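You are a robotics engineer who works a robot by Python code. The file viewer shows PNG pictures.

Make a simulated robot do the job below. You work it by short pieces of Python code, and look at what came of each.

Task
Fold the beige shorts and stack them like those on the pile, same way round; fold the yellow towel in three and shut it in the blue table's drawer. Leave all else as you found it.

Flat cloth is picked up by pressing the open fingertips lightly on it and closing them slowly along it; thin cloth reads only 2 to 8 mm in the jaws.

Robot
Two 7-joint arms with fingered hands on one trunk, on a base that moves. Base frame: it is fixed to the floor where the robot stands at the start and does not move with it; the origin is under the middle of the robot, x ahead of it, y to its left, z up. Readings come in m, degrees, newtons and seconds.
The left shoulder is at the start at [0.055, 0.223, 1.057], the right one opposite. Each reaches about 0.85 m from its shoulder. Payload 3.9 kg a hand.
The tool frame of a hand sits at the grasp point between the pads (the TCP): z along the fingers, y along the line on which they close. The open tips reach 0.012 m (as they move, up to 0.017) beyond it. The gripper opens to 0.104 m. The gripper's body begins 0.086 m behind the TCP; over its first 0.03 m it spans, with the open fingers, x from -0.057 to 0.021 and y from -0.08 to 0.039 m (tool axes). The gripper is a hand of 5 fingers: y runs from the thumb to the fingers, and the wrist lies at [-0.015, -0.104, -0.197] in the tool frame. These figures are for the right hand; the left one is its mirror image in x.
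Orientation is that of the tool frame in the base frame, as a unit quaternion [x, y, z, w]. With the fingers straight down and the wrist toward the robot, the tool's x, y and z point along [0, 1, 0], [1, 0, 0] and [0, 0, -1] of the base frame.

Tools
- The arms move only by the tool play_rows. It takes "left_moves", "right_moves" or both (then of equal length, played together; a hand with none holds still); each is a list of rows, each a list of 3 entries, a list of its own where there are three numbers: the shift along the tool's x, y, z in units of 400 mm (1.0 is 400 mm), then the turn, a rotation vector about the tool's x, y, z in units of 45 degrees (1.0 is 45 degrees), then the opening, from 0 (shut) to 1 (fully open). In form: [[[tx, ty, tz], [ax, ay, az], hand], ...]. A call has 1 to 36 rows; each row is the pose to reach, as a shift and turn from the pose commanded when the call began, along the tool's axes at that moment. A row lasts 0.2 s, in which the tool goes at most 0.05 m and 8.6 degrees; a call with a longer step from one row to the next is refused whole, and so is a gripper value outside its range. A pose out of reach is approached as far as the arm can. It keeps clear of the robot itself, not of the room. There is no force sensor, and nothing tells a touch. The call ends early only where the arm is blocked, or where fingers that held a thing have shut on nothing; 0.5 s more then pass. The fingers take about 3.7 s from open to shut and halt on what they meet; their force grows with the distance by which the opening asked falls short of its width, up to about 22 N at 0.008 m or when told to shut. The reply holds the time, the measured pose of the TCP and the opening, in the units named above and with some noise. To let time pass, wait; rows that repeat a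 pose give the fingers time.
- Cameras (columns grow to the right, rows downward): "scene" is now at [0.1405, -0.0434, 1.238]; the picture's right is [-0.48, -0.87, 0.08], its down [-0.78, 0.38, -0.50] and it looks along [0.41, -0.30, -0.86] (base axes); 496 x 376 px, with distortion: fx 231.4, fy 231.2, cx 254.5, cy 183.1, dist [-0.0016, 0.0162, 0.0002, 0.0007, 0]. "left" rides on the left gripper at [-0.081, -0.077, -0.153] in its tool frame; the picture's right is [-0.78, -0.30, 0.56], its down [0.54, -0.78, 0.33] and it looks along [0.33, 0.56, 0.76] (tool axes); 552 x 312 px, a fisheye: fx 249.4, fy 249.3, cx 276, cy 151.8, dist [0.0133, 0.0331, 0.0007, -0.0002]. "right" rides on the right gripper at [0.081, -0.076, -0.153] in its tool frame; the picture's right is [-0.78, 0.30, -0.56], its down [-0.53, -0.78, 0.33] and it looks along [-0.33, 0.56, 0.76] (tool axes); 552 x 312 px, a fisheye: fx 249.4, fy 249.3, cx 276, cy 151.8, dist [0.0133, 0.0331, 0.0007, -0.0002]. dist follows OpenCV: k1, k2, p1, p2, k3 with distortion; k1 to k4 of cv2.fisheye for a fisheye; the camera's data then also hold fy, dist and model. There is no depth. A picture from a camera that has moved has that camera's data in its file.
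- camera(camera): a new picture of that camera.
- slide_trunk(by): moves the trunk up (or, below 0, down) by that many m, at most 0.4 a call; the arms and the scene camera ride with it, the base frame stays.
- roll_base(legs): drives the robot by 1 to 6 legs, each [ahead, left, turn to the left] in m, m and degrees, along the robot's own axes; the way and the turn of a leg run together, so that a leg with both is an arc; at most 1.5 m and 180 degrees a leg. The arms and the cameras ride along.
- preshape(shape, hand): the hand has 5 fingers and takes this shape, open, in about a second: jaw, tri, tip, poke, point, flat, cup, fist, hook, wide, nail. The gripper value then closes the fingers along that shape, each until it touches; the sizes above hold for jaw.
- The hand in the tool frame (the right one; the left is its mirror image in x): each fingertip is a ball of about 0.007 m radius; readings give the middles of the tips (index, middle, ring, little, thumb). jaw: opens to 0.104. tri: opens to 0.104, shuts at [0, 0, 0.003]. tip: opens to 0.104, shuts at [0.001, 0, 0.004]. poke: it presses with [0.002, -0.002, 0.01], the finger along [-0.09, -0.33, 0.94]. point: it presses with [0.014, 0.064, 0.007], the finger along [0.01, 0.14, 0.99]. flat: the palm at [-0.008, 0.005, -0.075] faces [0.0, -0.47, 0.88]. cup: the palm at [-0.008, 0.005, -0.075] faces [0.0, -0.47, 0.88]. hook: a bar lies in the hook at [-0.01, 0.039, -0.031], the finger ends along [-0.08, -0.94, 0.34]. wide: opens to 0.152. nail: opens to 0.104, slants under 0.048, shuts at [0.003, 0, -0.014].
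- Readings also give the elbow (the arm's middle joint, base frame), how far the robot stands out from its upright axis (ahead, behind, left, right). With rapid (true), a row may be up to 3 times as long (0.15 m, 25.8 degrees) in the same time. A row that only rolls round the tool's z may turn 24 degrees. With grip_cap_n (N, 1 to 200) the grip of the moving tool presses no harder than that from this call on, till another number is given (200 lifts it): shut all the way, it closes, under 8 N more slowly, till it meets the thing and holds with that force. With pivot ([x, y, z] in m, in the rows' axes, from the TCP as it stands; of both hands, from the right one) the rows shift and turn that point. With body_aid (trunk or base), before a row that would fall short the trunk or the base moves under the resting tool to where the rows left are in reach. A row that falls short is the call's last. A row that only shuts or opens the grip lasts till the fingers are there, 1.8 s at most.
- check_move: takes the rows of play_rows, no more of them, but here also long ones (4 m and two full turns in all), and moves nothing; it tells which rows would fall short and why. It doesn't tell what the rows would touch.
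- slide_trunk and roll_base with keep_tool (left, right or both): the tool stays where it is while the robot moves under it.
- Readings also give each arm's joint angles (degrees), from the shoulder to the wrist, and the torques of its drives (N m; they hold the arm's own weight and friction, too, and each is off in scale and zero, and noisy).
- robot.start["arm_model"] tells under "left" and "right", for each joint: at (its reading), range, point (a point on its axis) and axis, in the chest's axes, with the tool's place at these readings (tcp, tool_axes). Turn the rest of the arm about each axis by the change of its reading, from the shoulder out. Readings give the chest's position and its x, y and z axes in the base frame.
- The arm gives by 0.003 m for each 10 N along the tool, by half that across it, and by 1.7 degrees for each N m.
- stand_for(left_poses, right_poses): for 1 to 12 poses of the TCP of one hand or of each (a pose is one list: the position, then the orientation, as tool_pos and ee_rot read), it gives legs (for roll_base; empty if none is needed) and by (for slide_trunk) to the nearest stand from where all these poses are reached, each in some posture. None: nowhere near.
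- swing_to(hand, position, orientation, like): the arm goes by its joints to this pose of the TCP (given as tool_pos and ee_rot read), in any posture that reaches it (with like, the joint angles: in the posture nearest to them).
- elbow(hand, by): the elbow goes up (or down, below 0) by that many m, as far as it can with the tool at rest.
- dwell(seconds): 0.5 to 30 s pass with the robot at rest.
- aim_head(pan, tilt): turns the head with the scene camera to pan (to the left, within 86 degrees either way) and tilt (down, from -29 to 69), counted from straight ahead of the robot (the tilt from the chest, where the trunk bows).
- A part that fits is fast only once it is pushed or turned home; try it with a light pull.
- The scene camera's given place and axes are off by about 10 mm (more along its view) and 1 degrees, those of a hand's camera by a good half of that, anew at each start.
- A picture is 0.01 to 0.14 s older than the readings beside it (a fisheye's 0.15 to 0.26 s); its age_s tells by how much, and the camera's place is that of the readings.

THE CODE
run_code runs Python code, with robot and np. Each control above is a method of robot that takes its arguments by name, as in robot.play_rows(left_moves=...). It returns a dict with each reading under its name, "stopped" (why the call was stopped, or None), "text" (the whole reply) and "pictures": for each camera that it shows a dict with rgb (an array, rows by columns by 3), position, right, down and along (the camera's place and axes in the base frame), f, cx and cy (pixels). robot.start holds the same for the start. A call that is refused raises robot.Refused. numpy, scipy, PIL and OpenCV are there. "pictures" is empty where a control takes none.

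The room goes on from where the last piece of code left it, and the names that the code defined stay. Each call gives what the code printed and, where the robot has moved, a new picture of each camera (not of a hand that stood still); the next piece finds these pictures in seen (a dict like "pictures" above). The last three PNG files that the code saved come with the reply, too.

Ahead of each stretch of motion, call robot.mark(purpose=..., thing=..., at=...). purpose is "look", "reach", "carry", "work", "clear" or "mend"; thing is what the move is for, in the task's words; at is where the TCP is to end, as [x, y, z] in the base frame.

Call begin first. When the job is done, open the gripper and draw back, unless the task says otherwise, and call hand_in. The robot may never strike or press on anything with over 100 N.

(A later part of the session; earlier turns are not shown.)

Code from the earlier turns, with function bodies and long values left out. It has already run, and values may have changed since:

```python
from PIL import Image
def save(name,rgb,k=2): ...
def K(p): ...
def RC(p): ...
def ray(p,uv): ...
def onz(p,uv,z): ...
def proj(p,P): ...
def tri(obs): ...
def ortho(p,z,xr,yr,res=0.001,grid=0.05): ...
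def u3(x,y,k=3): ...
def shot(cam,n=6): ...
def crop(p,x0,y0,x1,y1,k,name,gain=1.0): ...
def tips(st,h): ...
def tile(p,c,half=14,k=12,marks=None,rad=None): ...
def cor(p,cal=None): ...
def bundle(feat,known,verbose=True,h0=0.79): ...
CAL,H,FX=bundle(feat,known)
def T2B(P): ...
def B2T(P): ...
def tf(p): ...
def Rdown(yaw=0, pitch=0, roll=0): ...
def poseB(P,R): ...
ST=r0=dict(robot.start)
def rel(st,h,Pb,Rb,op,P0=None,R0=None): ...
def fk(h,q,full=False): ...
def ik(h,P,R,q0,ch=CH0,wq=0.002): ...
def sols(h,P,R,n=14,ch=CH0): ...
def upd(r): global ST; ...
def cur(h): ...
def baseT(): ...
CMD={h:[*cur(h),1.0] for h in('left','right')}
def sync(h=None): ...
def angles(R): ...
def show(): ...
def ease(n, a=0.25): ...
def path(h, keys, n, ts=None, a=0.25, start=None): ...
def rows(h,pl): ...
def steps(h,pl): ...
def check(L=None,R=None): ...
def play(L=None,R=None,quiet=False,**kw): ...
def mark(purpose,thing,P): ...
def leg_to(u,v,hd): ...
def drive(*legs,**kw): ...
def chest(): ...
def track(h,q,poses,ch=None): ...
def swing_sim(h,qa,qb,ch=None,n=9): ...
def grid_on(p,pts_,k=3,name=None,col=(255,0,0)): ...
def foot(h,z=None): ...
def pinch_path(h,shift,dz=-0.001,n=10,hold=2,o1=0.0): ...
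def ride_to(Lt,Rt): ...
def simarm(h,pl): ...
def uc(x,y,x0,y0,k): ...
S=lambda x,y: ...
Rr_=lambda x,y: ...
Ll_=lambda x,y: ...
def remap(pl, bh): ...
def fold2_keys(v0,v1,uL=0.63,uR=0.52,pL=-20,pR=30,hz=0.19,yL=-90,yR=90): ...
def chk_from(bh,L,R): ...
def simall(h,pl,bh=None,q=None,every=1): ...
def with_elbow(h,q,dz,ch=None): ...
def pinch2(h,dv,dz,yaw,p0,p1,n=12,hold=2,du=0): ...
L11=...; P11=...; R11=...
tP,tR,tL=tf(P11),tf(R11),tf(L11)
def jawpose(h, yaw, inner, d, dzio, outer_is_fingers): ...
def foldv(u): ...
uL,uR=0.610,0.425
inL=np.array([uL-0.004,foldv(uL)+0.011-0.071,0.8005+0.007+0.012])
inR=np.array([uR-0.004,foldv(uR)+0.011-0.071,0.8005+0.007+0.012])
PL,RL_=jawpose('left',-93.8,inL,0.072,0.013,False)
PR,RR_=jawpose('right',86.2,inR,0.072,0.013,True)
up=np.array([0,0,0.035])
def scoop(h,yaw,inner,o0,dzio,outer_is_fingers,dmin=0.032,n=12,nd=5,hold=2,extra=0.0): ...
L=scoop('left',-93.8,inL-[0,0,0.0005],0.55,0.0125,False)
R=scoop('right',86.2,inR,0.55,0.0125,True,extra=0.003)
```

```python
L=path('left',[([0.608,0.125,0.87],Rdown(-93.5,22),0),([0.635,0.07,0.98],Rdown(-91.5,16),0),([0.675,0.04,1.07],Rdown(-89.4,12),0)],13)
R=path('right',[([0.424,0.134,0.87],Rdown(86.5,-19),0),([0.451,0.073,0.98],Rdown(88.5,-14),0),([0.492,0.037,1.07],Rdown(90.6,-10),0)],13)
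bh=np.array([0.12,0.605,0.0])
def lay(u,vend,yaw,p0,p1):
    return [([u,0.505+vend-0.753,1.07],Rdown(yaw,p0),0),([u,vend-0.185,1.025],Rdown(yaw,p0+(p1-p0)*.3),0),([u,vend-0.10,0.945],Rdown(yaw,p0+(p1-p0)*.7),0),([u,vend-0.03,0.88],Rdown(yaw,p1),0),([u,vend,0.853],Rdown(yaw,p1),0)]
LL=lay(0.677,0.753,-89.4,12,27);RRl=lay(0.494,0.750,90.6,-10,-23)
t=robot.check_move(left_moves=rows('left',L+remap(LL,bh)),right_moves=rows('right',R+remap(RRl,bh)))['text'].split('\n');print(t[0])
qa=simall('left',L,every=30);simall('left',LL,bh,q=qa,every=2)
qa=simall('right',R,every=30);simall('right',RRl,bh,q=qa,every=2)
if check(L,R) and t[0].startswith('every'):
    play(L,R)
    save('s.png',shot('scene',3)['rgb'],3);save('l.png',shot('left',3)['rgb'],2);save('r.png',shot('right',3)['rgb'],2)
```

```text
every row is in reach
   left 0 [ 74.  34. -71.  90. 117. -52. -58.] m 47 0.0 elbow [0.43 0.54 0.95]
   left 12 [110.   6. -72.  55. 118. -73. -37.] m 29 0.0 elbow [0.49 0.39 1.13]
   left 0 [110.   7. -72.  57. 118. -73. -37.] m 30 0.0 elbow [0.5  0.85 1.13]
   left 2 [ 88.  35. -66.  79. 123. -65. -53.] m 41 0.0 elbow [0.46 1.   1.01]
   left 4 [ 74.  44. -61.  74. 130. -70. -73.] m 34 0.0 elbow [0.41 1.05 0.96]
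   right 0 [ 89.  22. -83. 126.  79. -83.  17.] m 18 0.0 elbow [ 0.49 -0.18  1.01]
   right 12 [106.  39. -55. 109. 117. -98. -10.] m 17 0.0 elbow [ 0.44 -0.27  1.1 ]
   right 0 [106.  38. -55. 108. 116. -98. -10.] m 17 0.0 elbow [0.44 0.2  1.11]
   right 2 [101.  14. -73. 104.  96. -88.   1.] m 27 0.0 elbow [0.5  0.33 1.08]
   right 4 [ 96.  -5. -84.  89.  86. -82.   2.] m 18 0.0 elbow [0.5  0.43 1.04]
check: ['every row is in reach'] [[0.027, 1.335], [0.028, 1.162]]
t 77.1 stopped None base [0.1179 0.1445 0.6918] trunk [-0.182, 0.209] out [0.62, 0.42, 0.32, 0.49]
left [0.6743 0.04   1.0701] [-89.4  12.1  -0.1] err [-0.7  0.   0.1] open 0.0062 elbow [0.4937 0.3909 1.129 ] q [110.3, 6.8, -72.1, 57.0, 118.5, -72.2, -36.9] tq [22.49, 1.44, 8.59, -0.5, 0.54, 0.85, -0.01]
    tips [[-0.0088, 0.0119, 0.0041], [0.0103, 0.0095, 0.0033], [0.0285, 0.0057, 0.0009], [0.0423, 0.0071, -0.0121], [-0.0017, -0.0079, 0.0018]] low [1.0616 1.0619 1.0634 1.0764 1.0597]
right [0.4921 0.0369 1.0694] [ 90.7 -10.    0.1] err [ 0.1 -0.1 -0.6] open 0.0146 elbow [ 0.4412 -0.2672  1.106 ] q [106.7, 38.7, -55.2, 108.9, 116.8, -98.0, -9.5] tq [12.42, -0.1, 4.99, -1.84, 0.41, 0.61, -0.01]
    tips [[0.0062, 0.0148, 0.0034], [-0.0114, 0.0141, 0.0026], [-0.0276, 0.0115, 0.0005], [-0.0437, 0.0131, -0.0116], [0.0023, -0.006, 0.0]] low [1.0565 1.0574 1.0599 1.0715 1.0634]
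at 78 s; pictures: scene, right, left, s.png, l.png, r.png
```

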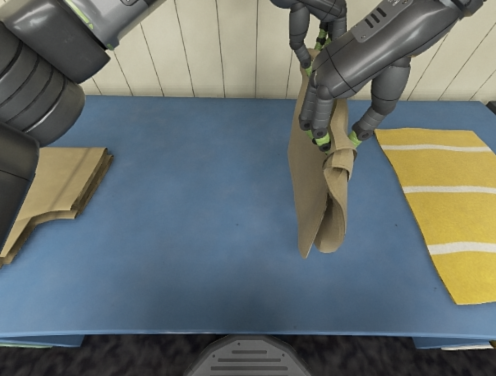

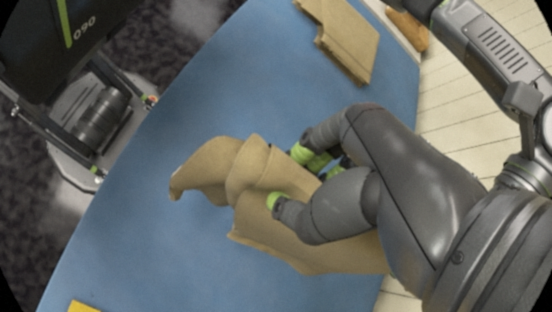

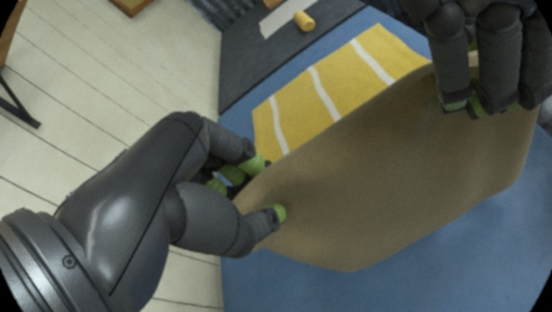

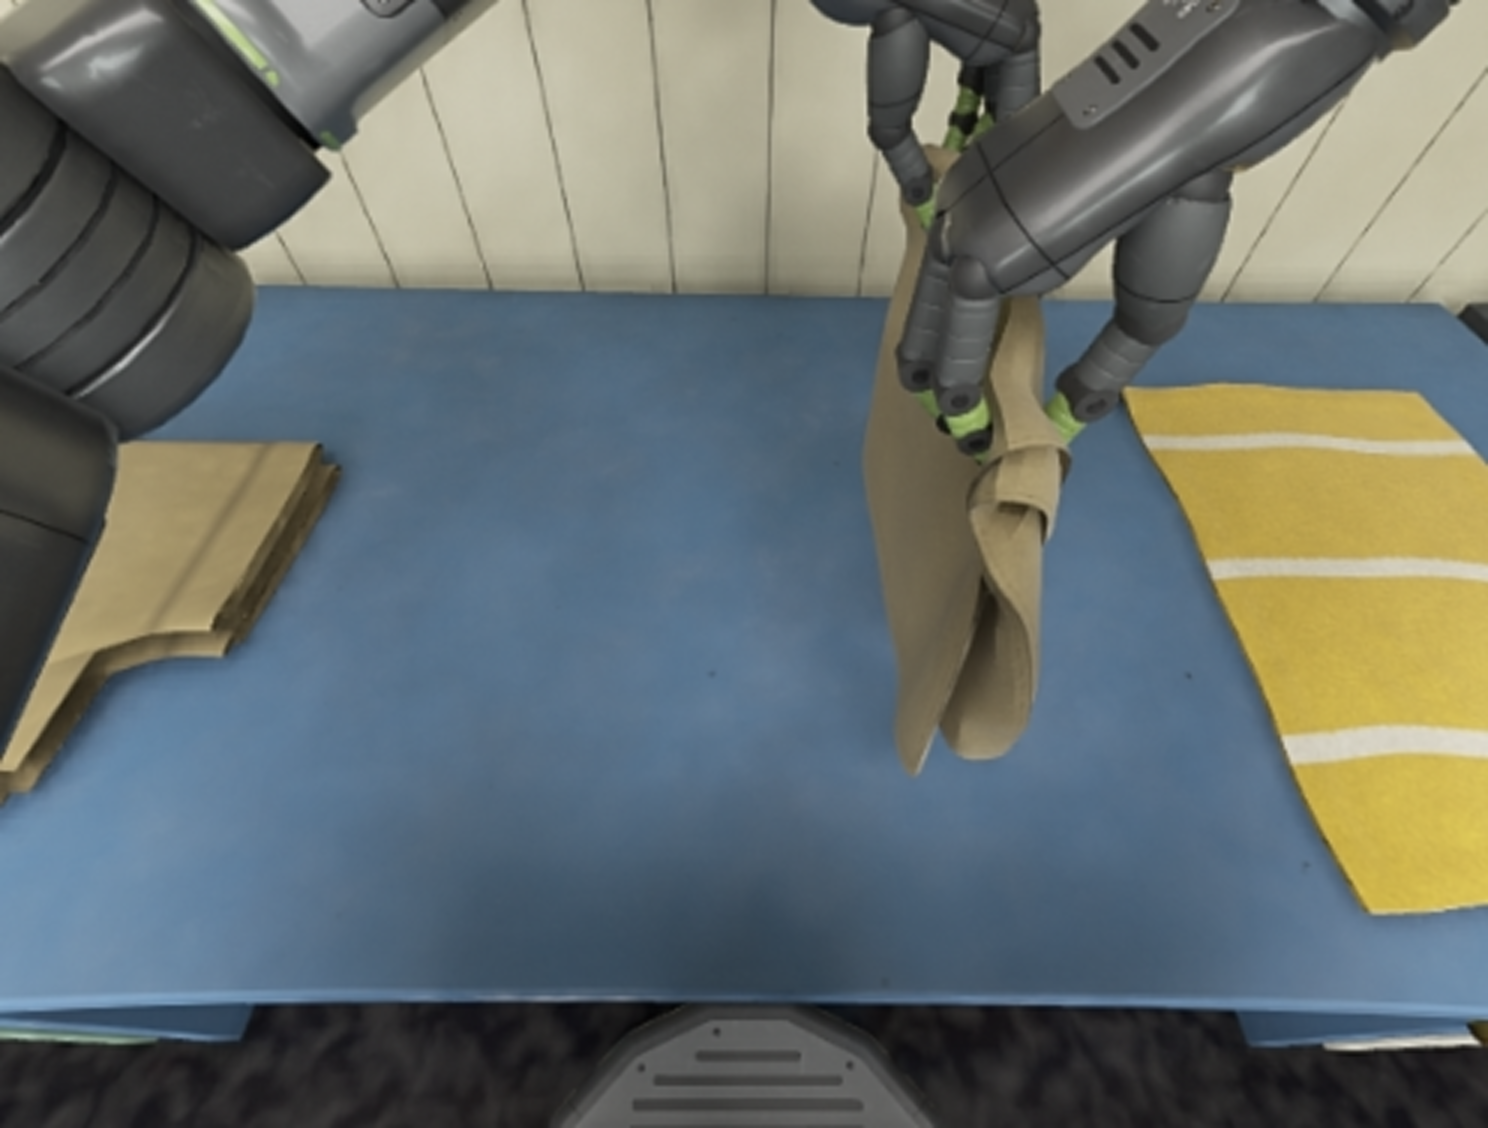

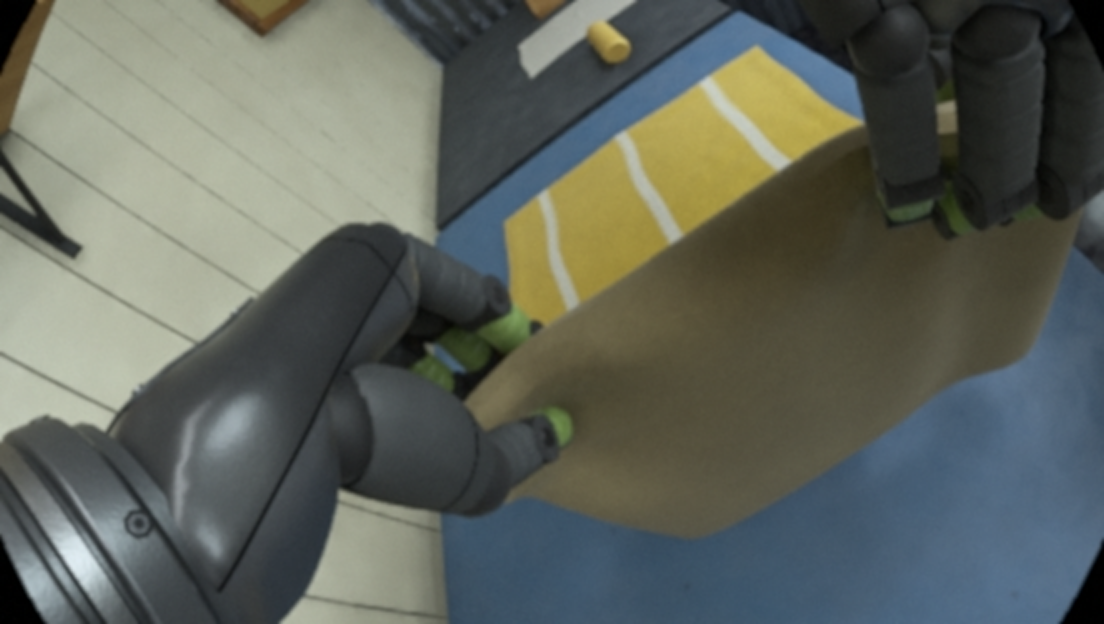

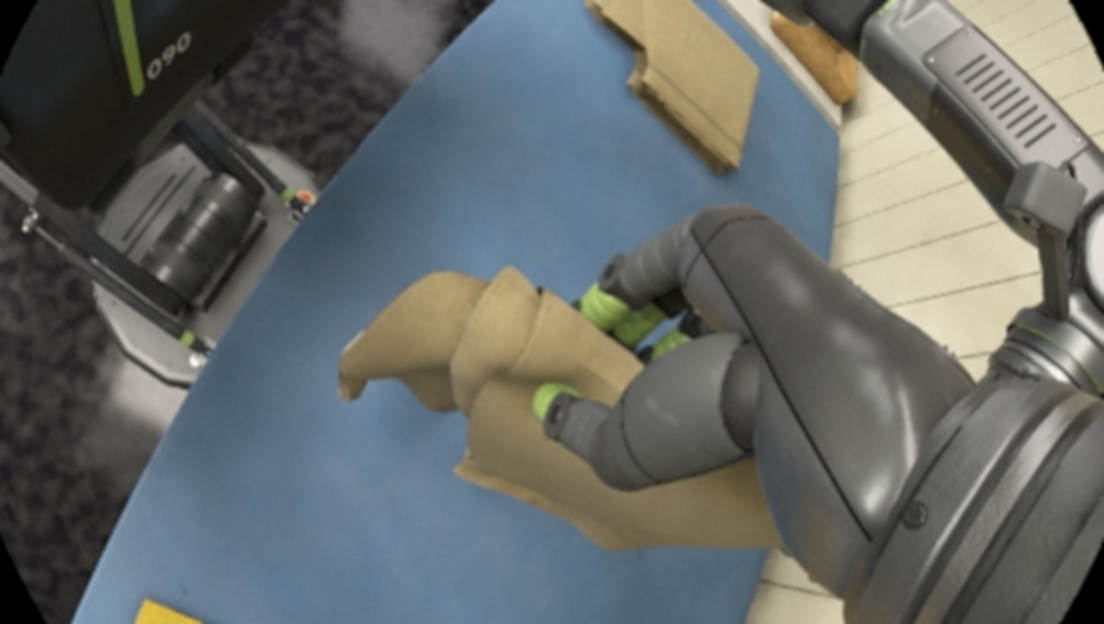

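```python
show()
mark('carry','beige shorts',[0.494,0.75,0.853])
lg=leg_to(0.12,0.605,0.6); print(lg)
drive(lg)
P13=shot('scene',4);L13=shot('left',3);R13=shot('right',3)
save('s.png',P13['rgb'],3);save('r.png',R13['rgb'],2)
Image.fromarray(ortho(tf(P13),H+0.03,(0.33,0.8),(0.4,0.95),res=0.0006)).save('o1.png')
```

```text
t 77.1 stopped None base [0.1179 0.1445 0.6918] trunk [-0.182, 0.209] out [0.62, 0.42, 0.32, 0.49]
left [0.6743 0.04   1.0701] [-89.4  12.1  -0.1] err [-0.7  0.   0.1] open 0.0062 elbow [0.4937 0.3909 1.129 ] q [110.3, 6.8, -72.1, 57.0, 118.5, -72.2, -36.9] tq [22.49, 1.44, 8.59, -0.5, 0.54, 0.85, -0.01]
    tips [[-0.0088, 0.0119, 0.0041], [0.0103, 0.0095, 0.0033], [0.0285, 0.0057, 0.0009], [0.0423, 0.0071, -0.0121], [-0.0017, -0.0079, 0.0018]] low [1.0616 1.0619 1.0634 1.0764 1.0597]
right [0.4921 0.0369 1.0694] [ 90.7 -10.    0.1] err [ 0.1 -0.1 -0.6] open 0.0146 elbow [ 0.4412 -0.2672  1.106 ] q [106.7, 38.7, -55.2, 108.9, 116.8, -98.0, -9.5] tq [12.42, -0.1, 4.99, -1.84, 0.41, 0.61, -0.01]
    tips [[0.0062, 0.0148, 0.0034], [-0.0114, 0.0141, 0.0026], [-0.0276, 0.0115, 0.0005], [-0.0437, 0.0131, -0.0116], [0.0023, -0.006, 0.0]] low [1.0565 1.0574 1.0599 1.0715 1.0634]
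[0.007248703719444375, 0.4604882296444894, -0.0918476999359289]
t 81.3 stopped None base [0.1284 0.6008 0.4918] trunk [-0.182, 0.209] out [0.62, 0.42, 0.32, 0.49]
left [0.6783 0.4967 1.0699] [-89.4  12.3  -0.1] err [0. 0. 0.] open 0.0062 elbow [0.4986 0.8475 1.129 ] q [110.3, 6.8, -72.2, 57.0, 118.5, -72.2, -36.9] tq [22.78, 1.07, 8.58, -0.42, 0.56, 0.92, 0.02]
    tips [[-0.0088, 0.0119, 0.0041], [0.0103, 0.0095, 0.0033], [0.0285, 0.0057, 0.0009], [0.0423, 0.0071, -0.0121], [-0.0017, -0.0079, 0.0018]] low [1.0614 1.0617 1.0632 1.0762 1.0595]
right [0.4961 0.494  1.0689] [ 90.7 -10.    0.1] err [0. 0. 0.] open 0.0146 elbow [0.4449 0.1887 1.106 ] q [106.7, 38.7, -55.2, 108.9, 116.7, -98.0, -9.5] tq [12.7, 0.08, 5.04, -1.79, 0.41, 0.57, -0.05]
    tips [[0.0062, 0.0148, 0.0034], [-0.0114, 0.0141, 0.0026], [-0.0276, 0.0115, 0.0005], [-0.0437, 0.0131, -0.0116], [0.0023, -0.006, 0.0]] low [1.056  1.0569 1.0594 1.071  1.0629]
at 81 s; pictures: scene, right, left, s.png, r.png, o1.png
```

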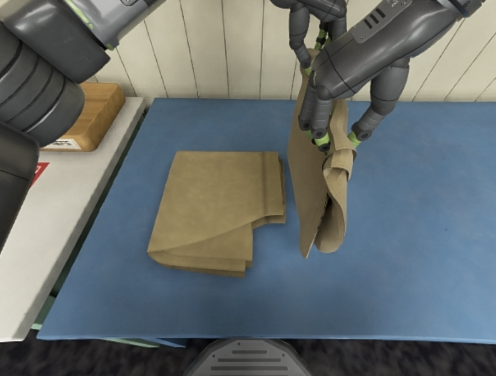

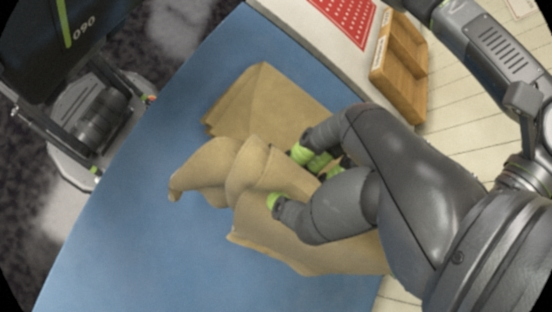

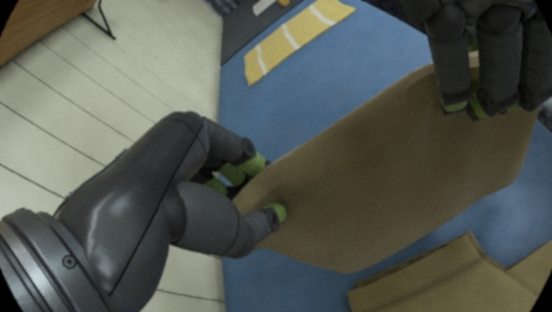

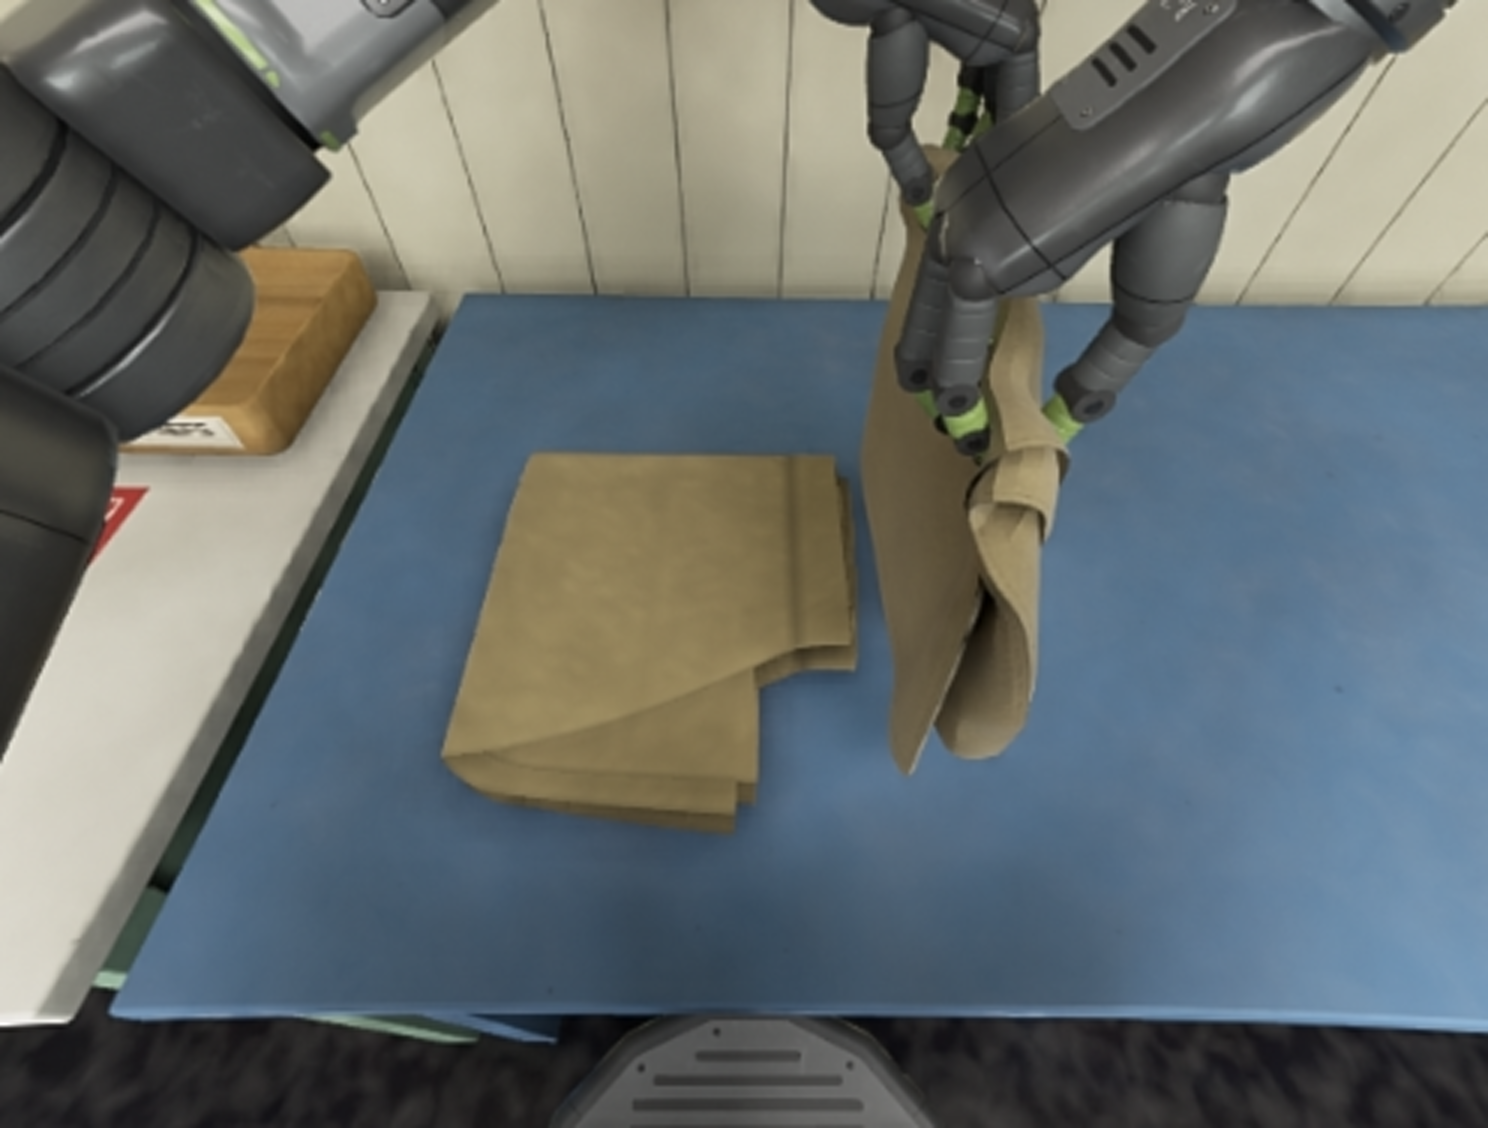

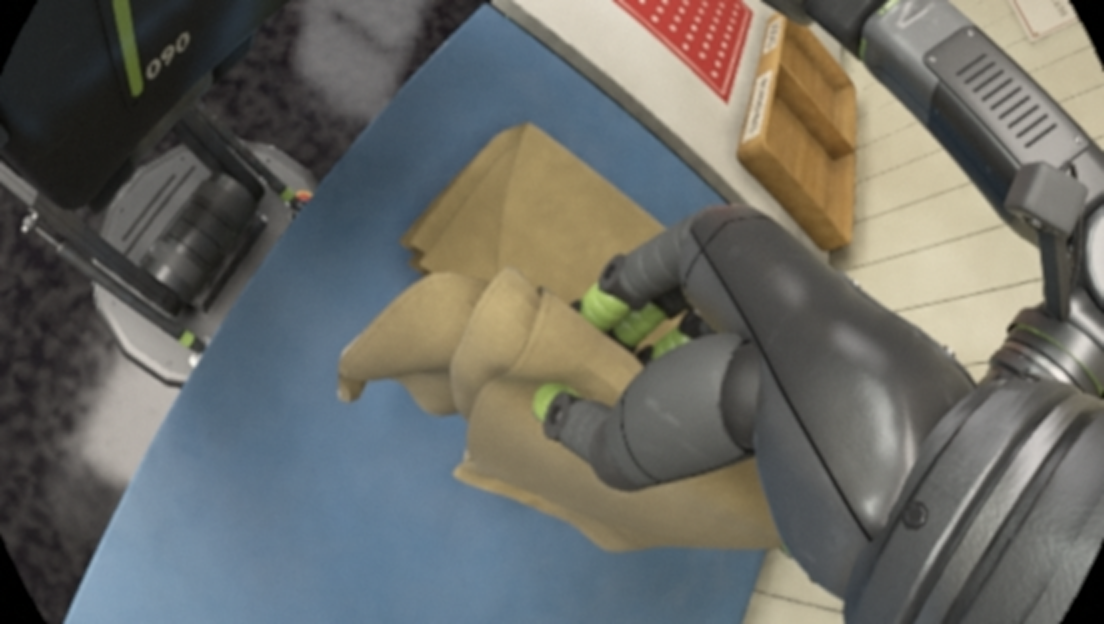

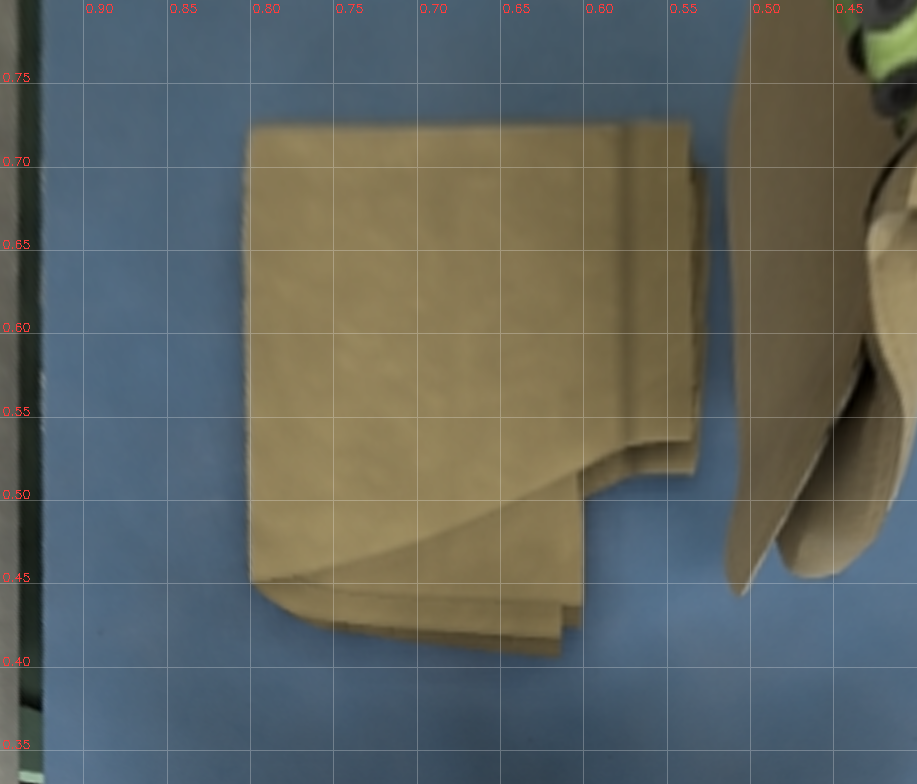

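```python
def lay(u,ve,yaw,p0,p1):
    f=lambda s:Rdown(yaw,p0+(p1-p0)*s)
    return [([u,ve-0.225,1.04],f(.1),0),([u,ve-0.17,0.998],f(.35),0),([u,ve-0.095,0.938],f(.7),0),([u,ve-0.03,0.88],f(1),0),([u,ve,0.854],f(1),0)]
L=path('left',lay(0.678,0.755,-89.4,12,27),17,a=0.2);R=path('right',lay(0.495,0.752,90.6,-10,-23),17,a=0.2)
simall('left',L,every=30);simall('right',R,every=30)
if check(L,R):
    play(L,R)
    P14=shot('scene',4);L14=shot('left',3);R14=shot('right',3)
    save('s.png',P14['rgb'],3);save('l.png',L14['rgb'],2);save('r.png',R14['rgb'],3)
```

```text
left 0 [109.   8. -72.  58. 118. -72. -37.] m 31 0.0 elbow [0.5  0.85 1.12]
   left 16 [ 75.  44. -62.  74. 131. -70. -74.] m 33 0.0 elbow [0.41 1.04 0.96]
   right 0 [106.  38. -56. 109. 116. -97.  -9.] m 18 0.0 elbow [0.45 0.19 1.1 ]
   right 16 [ 96.  -5. -84.  88.  86. -82.   3.] m 18 0.0 elbow [0.51 0.43 1.05]
check: ['every row is in reach'] [[0.023, 1.235], [0.023, 1.072]]
t 87.6 stopped None base [0.1284 0.6008 0.4918] trunk [-0.182, 0.209] out [0.62, 0.42, 0.52, 0.28]
left [0.6773 0.7562 0.8552] [-89.5  27.2   0.2] err [-0.7  1.2  1.2] open 0.0062 elbow [0.4053 1.0436 0.965 ] q [74.6, 44.5, -61.8, 74.2, 130.7, -70.3, -74.2] tq [18.25, 3.5, 8.48, 0.49, 0.57, 0.28, -0.04]
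    tips [[-0.0088, 0.0119, 0.0041], [0.0109, 0.011, 0.0038], [0.0273, 0.007, 0.001], [0.0415, 0.0053, -0.0116], [-0.0017, -0.0079, 0.0018]] low [0.85   0.8499 0.8506 0.861  0.843 ]
right [0.4954 0.7523 0.8544] [ 90.7 -23.3  -0.2] err [0.4 0.3 0.4] open 0.013 elbow [0.5058 0.4302 1.063 ] q [99.5, -5.1, -87.0, 87.9, 89.4, -79.3, 2.7] tq [12.98, 0.09, 6.37, 0.48, 0.17, 0.75, 0.01]
    tips [[0.0062, 0.0148, 0.0034], [-0.0114, 0.0141, 0.0026], [-0.028, 0.0105, 0.0014], [-0.0419, 0.0134, -0.0122], [0.0035, -0.0061, 0.0007]] low [0.8384 0.8395 0.8421 0.8535 0.8492]
at 88 s; pictures: scene, right, left, s.png, l.png, r.png
```

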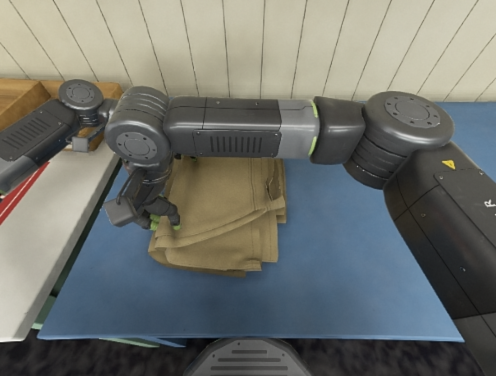

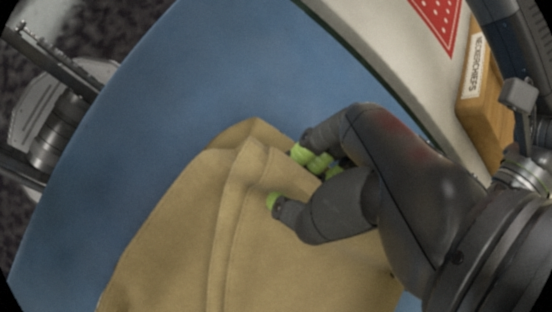

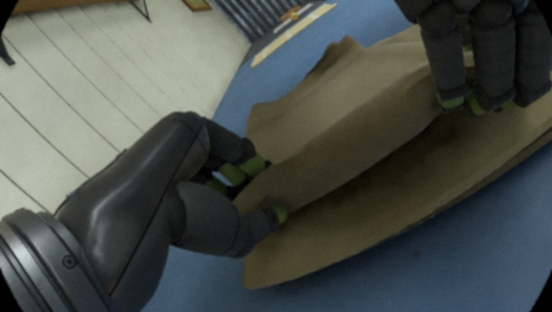

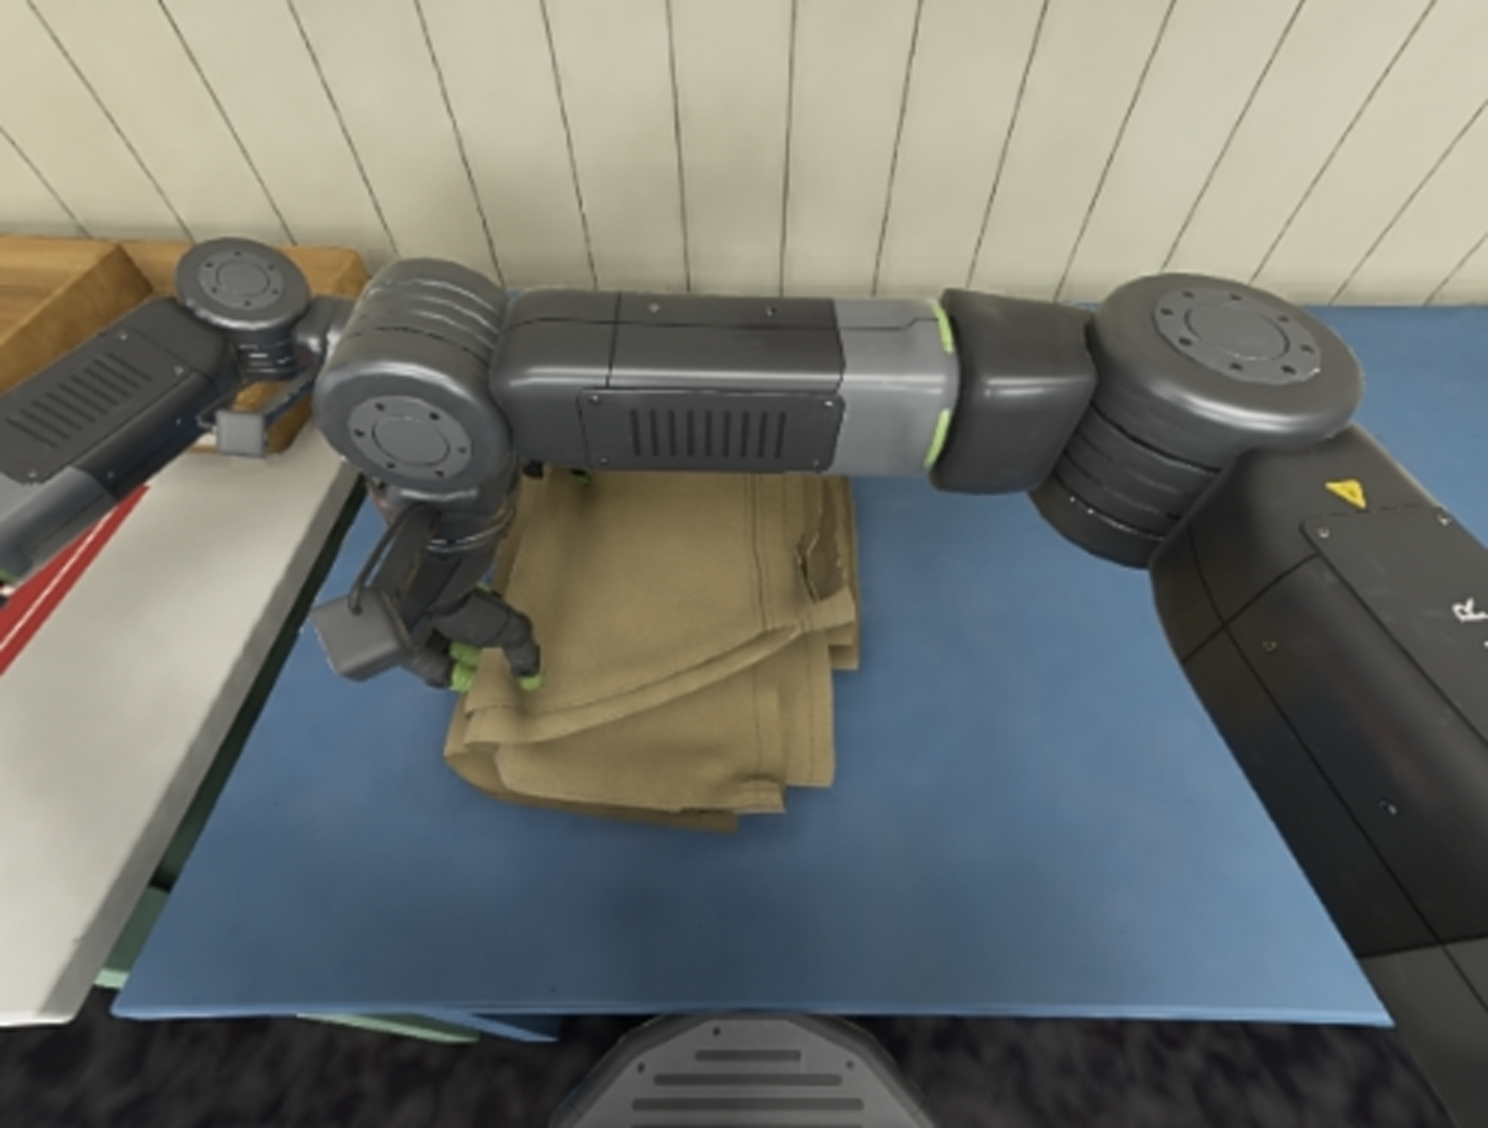

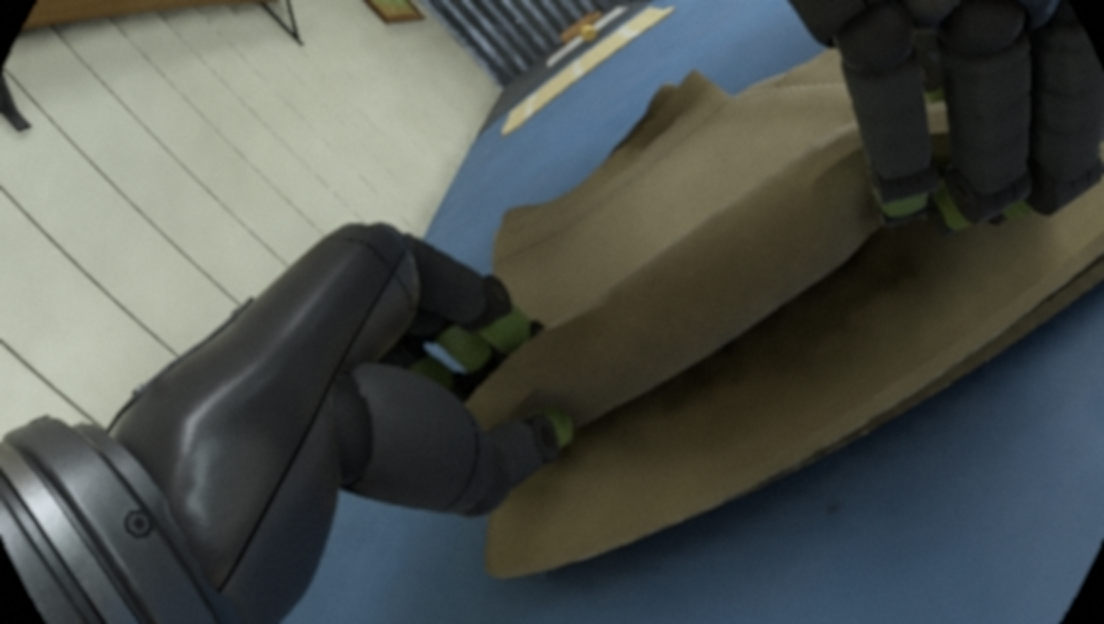

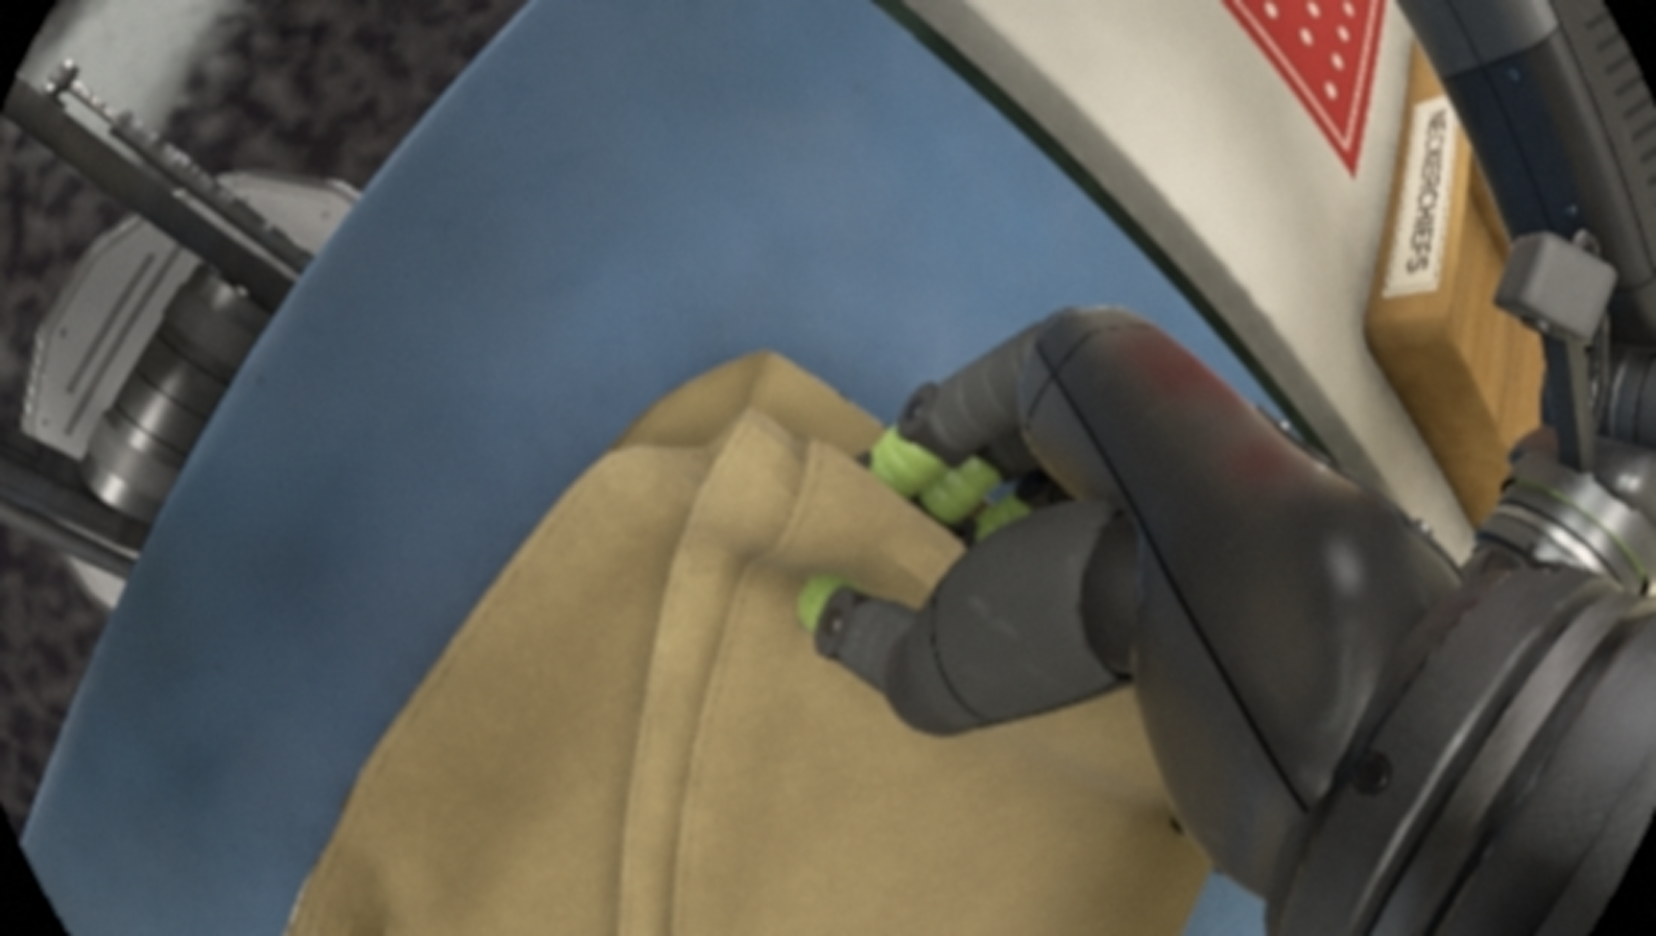

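```python
a=ortho(tf(P14),H+0.035,(0.36,0.78),(0.47,0.87),res=0.0005);b=ortho(tf(P13),H+0.03,(0.36,0.78),(0.47,0.87),res=0.0005)
Image.fromarray(np.hstack([a,b])).save('o1.png')
tP,tR,tL=tf(P14),tf(R14),tf(L14)
print('fold near (outer)',tri([(tP,u3(468,712)),(tR,u3(812,443))]))
print('fold near (inner)',tri([(tP,u3(463,742)),(tR,u3(752,408))]))
print('pile corner',tri([(tP,u3(444,752)),(tR,u3(768,352))]))
print('waist top near',tri([(tP,u3(818,620)),(tL,u3(697,72,2))]))
```

```text
fold near (outer) (array([0.459 , 0.7739, 0.8736]), [0.0014634749593741073, 0.0014634749593741196])
fold near (inner) (array([0.4442, 0.7744, 0.867 ]), [0.0006518387445581617, 0.0006518387445581446])
pile corner (array([0.4434, 0.7907, 0.8528]), [0.001258239560821023, 0.0012582395608210113])
waist top near (array([0.5352, 0.5621, 0.8691]), [0.003968619842815949, 0.003968619842816007])
at 88 s; pictures: o1.png
```

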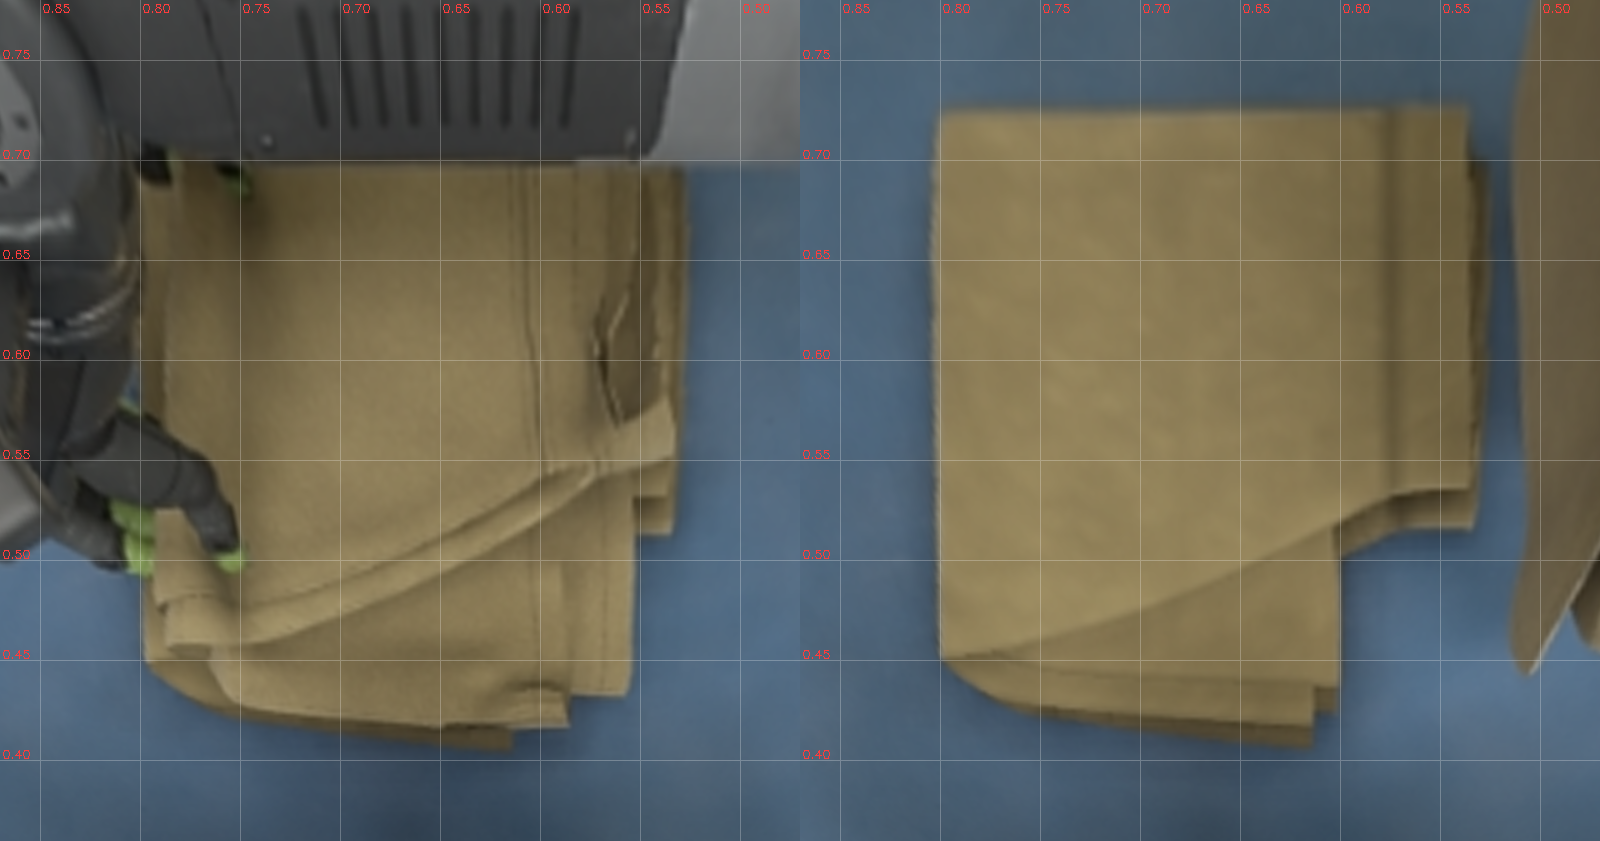

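```python
def unscoop(h,yaw,outer_is_fingers,o1,shift,dzio=0.011,n=11,d0=0.030):
    t=B2T(tips(ST,h)); P,R,_=CMD[h]
    inner=P+R@(np.array([0,-d0/2,0.0025]) if outer_is_fingers else np.array([0,d0/2,0.004]))
    out=[]
    for s in (0.5,1.0): out.append((P+np.array(shift)*s,R,0))
    inner=inner+shift
    for i in range(1,n+1):
        o=o1*i/n; d=max(d0,0.104*o+0.015)
        Pp,Rp=jawpose(h,yaw,inner+[0,0,0.003*i/n],d,dzio+0.002*i/n,outer_is_fingers); out.append((Pp,Rp,o))
    return out
mark('clear','beige shorts',[0.495,0.78,0.93])
L=unscoop('left',-89.4,False,0.58,np.array([0,0.010,0]),0.012);R=unscoop('right',90.6,True,0.58,np.array([0,0.010,0]),0.012)
for x in (L,R): print([ (np.round(p[0],3).tolist(),angles(p[1])[1]) for p in x[1::3]])
L+=path('left',[(L[-1][0]+[0,0.008,0.03],L[-1][1],0.58),(L[-1][0]+[-0.005,0.01,0.075],Rdown(-85,8),0.55)],6,start=L[-1])
R+=path('right',[(R[-1][0]+[0,0.008,0.03],R[-1][1],0.58),(R[-1][0]+[0,-0.02,0.075],Rdown(88,-5),0.55)],6,start=R[-1])
if check(L,R):
    play(L,R)
    P15=shot('scene',4);L15=shot('left',3);R15=shot('right',3)
    save('s.png',P15['rgb'],3);save('l.png',L15['rgb'],2);save('r.png',R15['rgb'],2)
```

```text
[([0.678, 0.765, 0.854], np.float64(27.0)), ([0.678, 0.766, 0.855], np.float64(25.2)), ([0.678, 0.774, 0.855], np.float64(17.6)), ([0.678, 0.782, 0.856], np.float64(13.6))]
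[([0.495, 0.762, 0.854], np.float64(-23.0)), ([0.495, 0.763, 0.855], np.float64(-21.8)), ([0.495, 0.771, 0.856], np.float64(-14.1)), ([0.495, 0.779, 0.856], np.float64(-10.9))]
check: ['every row is in reach'] [[0.018, 3.352], [0.019, 3.352]]
t 92.8 stopped None base [0.1285 0.6009 0.4918] trunk [-0.182, 0.209] out [0.61, 0.42, 0.53, 0.29]
left [0.6727 0.7968 0.9323] [-85.    7.9   0.1] err [-0.  -0.7  0.9] open 0.0581 elbow [0.4111 1.0555 1.037 ] q [91.9, 47.5, -68.0, 80.1, 118.1, -78.3, -53.6] tq [18.48, 0.51, 9.54, 0.48, 0.99, 0.33, -0.04]
    tips [[-0.0064, 0.036, 0.0035], [0.0107, 0.0364, 0.0038], [0.0281, 0.0374, 0.0], [0.0429, 0.0398, -0.0121], [-0.0005, -0.0378, 0.0029]] low [0.9268 0.9266 0.9305 0.9429 0.9172]
right [0.495  0.7643 0.9319] [87.9 -5.1  0. ] err [ 0.3 -0.5  0.1] open 0.0573 elbow [0.5073 0.3744 1.101 ] q [105.8, 4.6, -82.6, 97.7, 93.9, -65.1, 7.1] tq [13.88, 1.45, 6.43, -0.98, -0.01, 0.62, -0.06]
    tips [[0.0059, 0.0355, 0.0042], [-0.0103, 0.0367, 0.0043], [-0.0271, 0.0377, 0.0018], [-0.0423, 0.0376, -0.0125], [0.0003, -0.0355, 0.0036]] low [0.9176 0.9174 0.9198 0.934  0.9244]
at 93 s; pictures: scene, right, left, s.png, l.png, r.png
```

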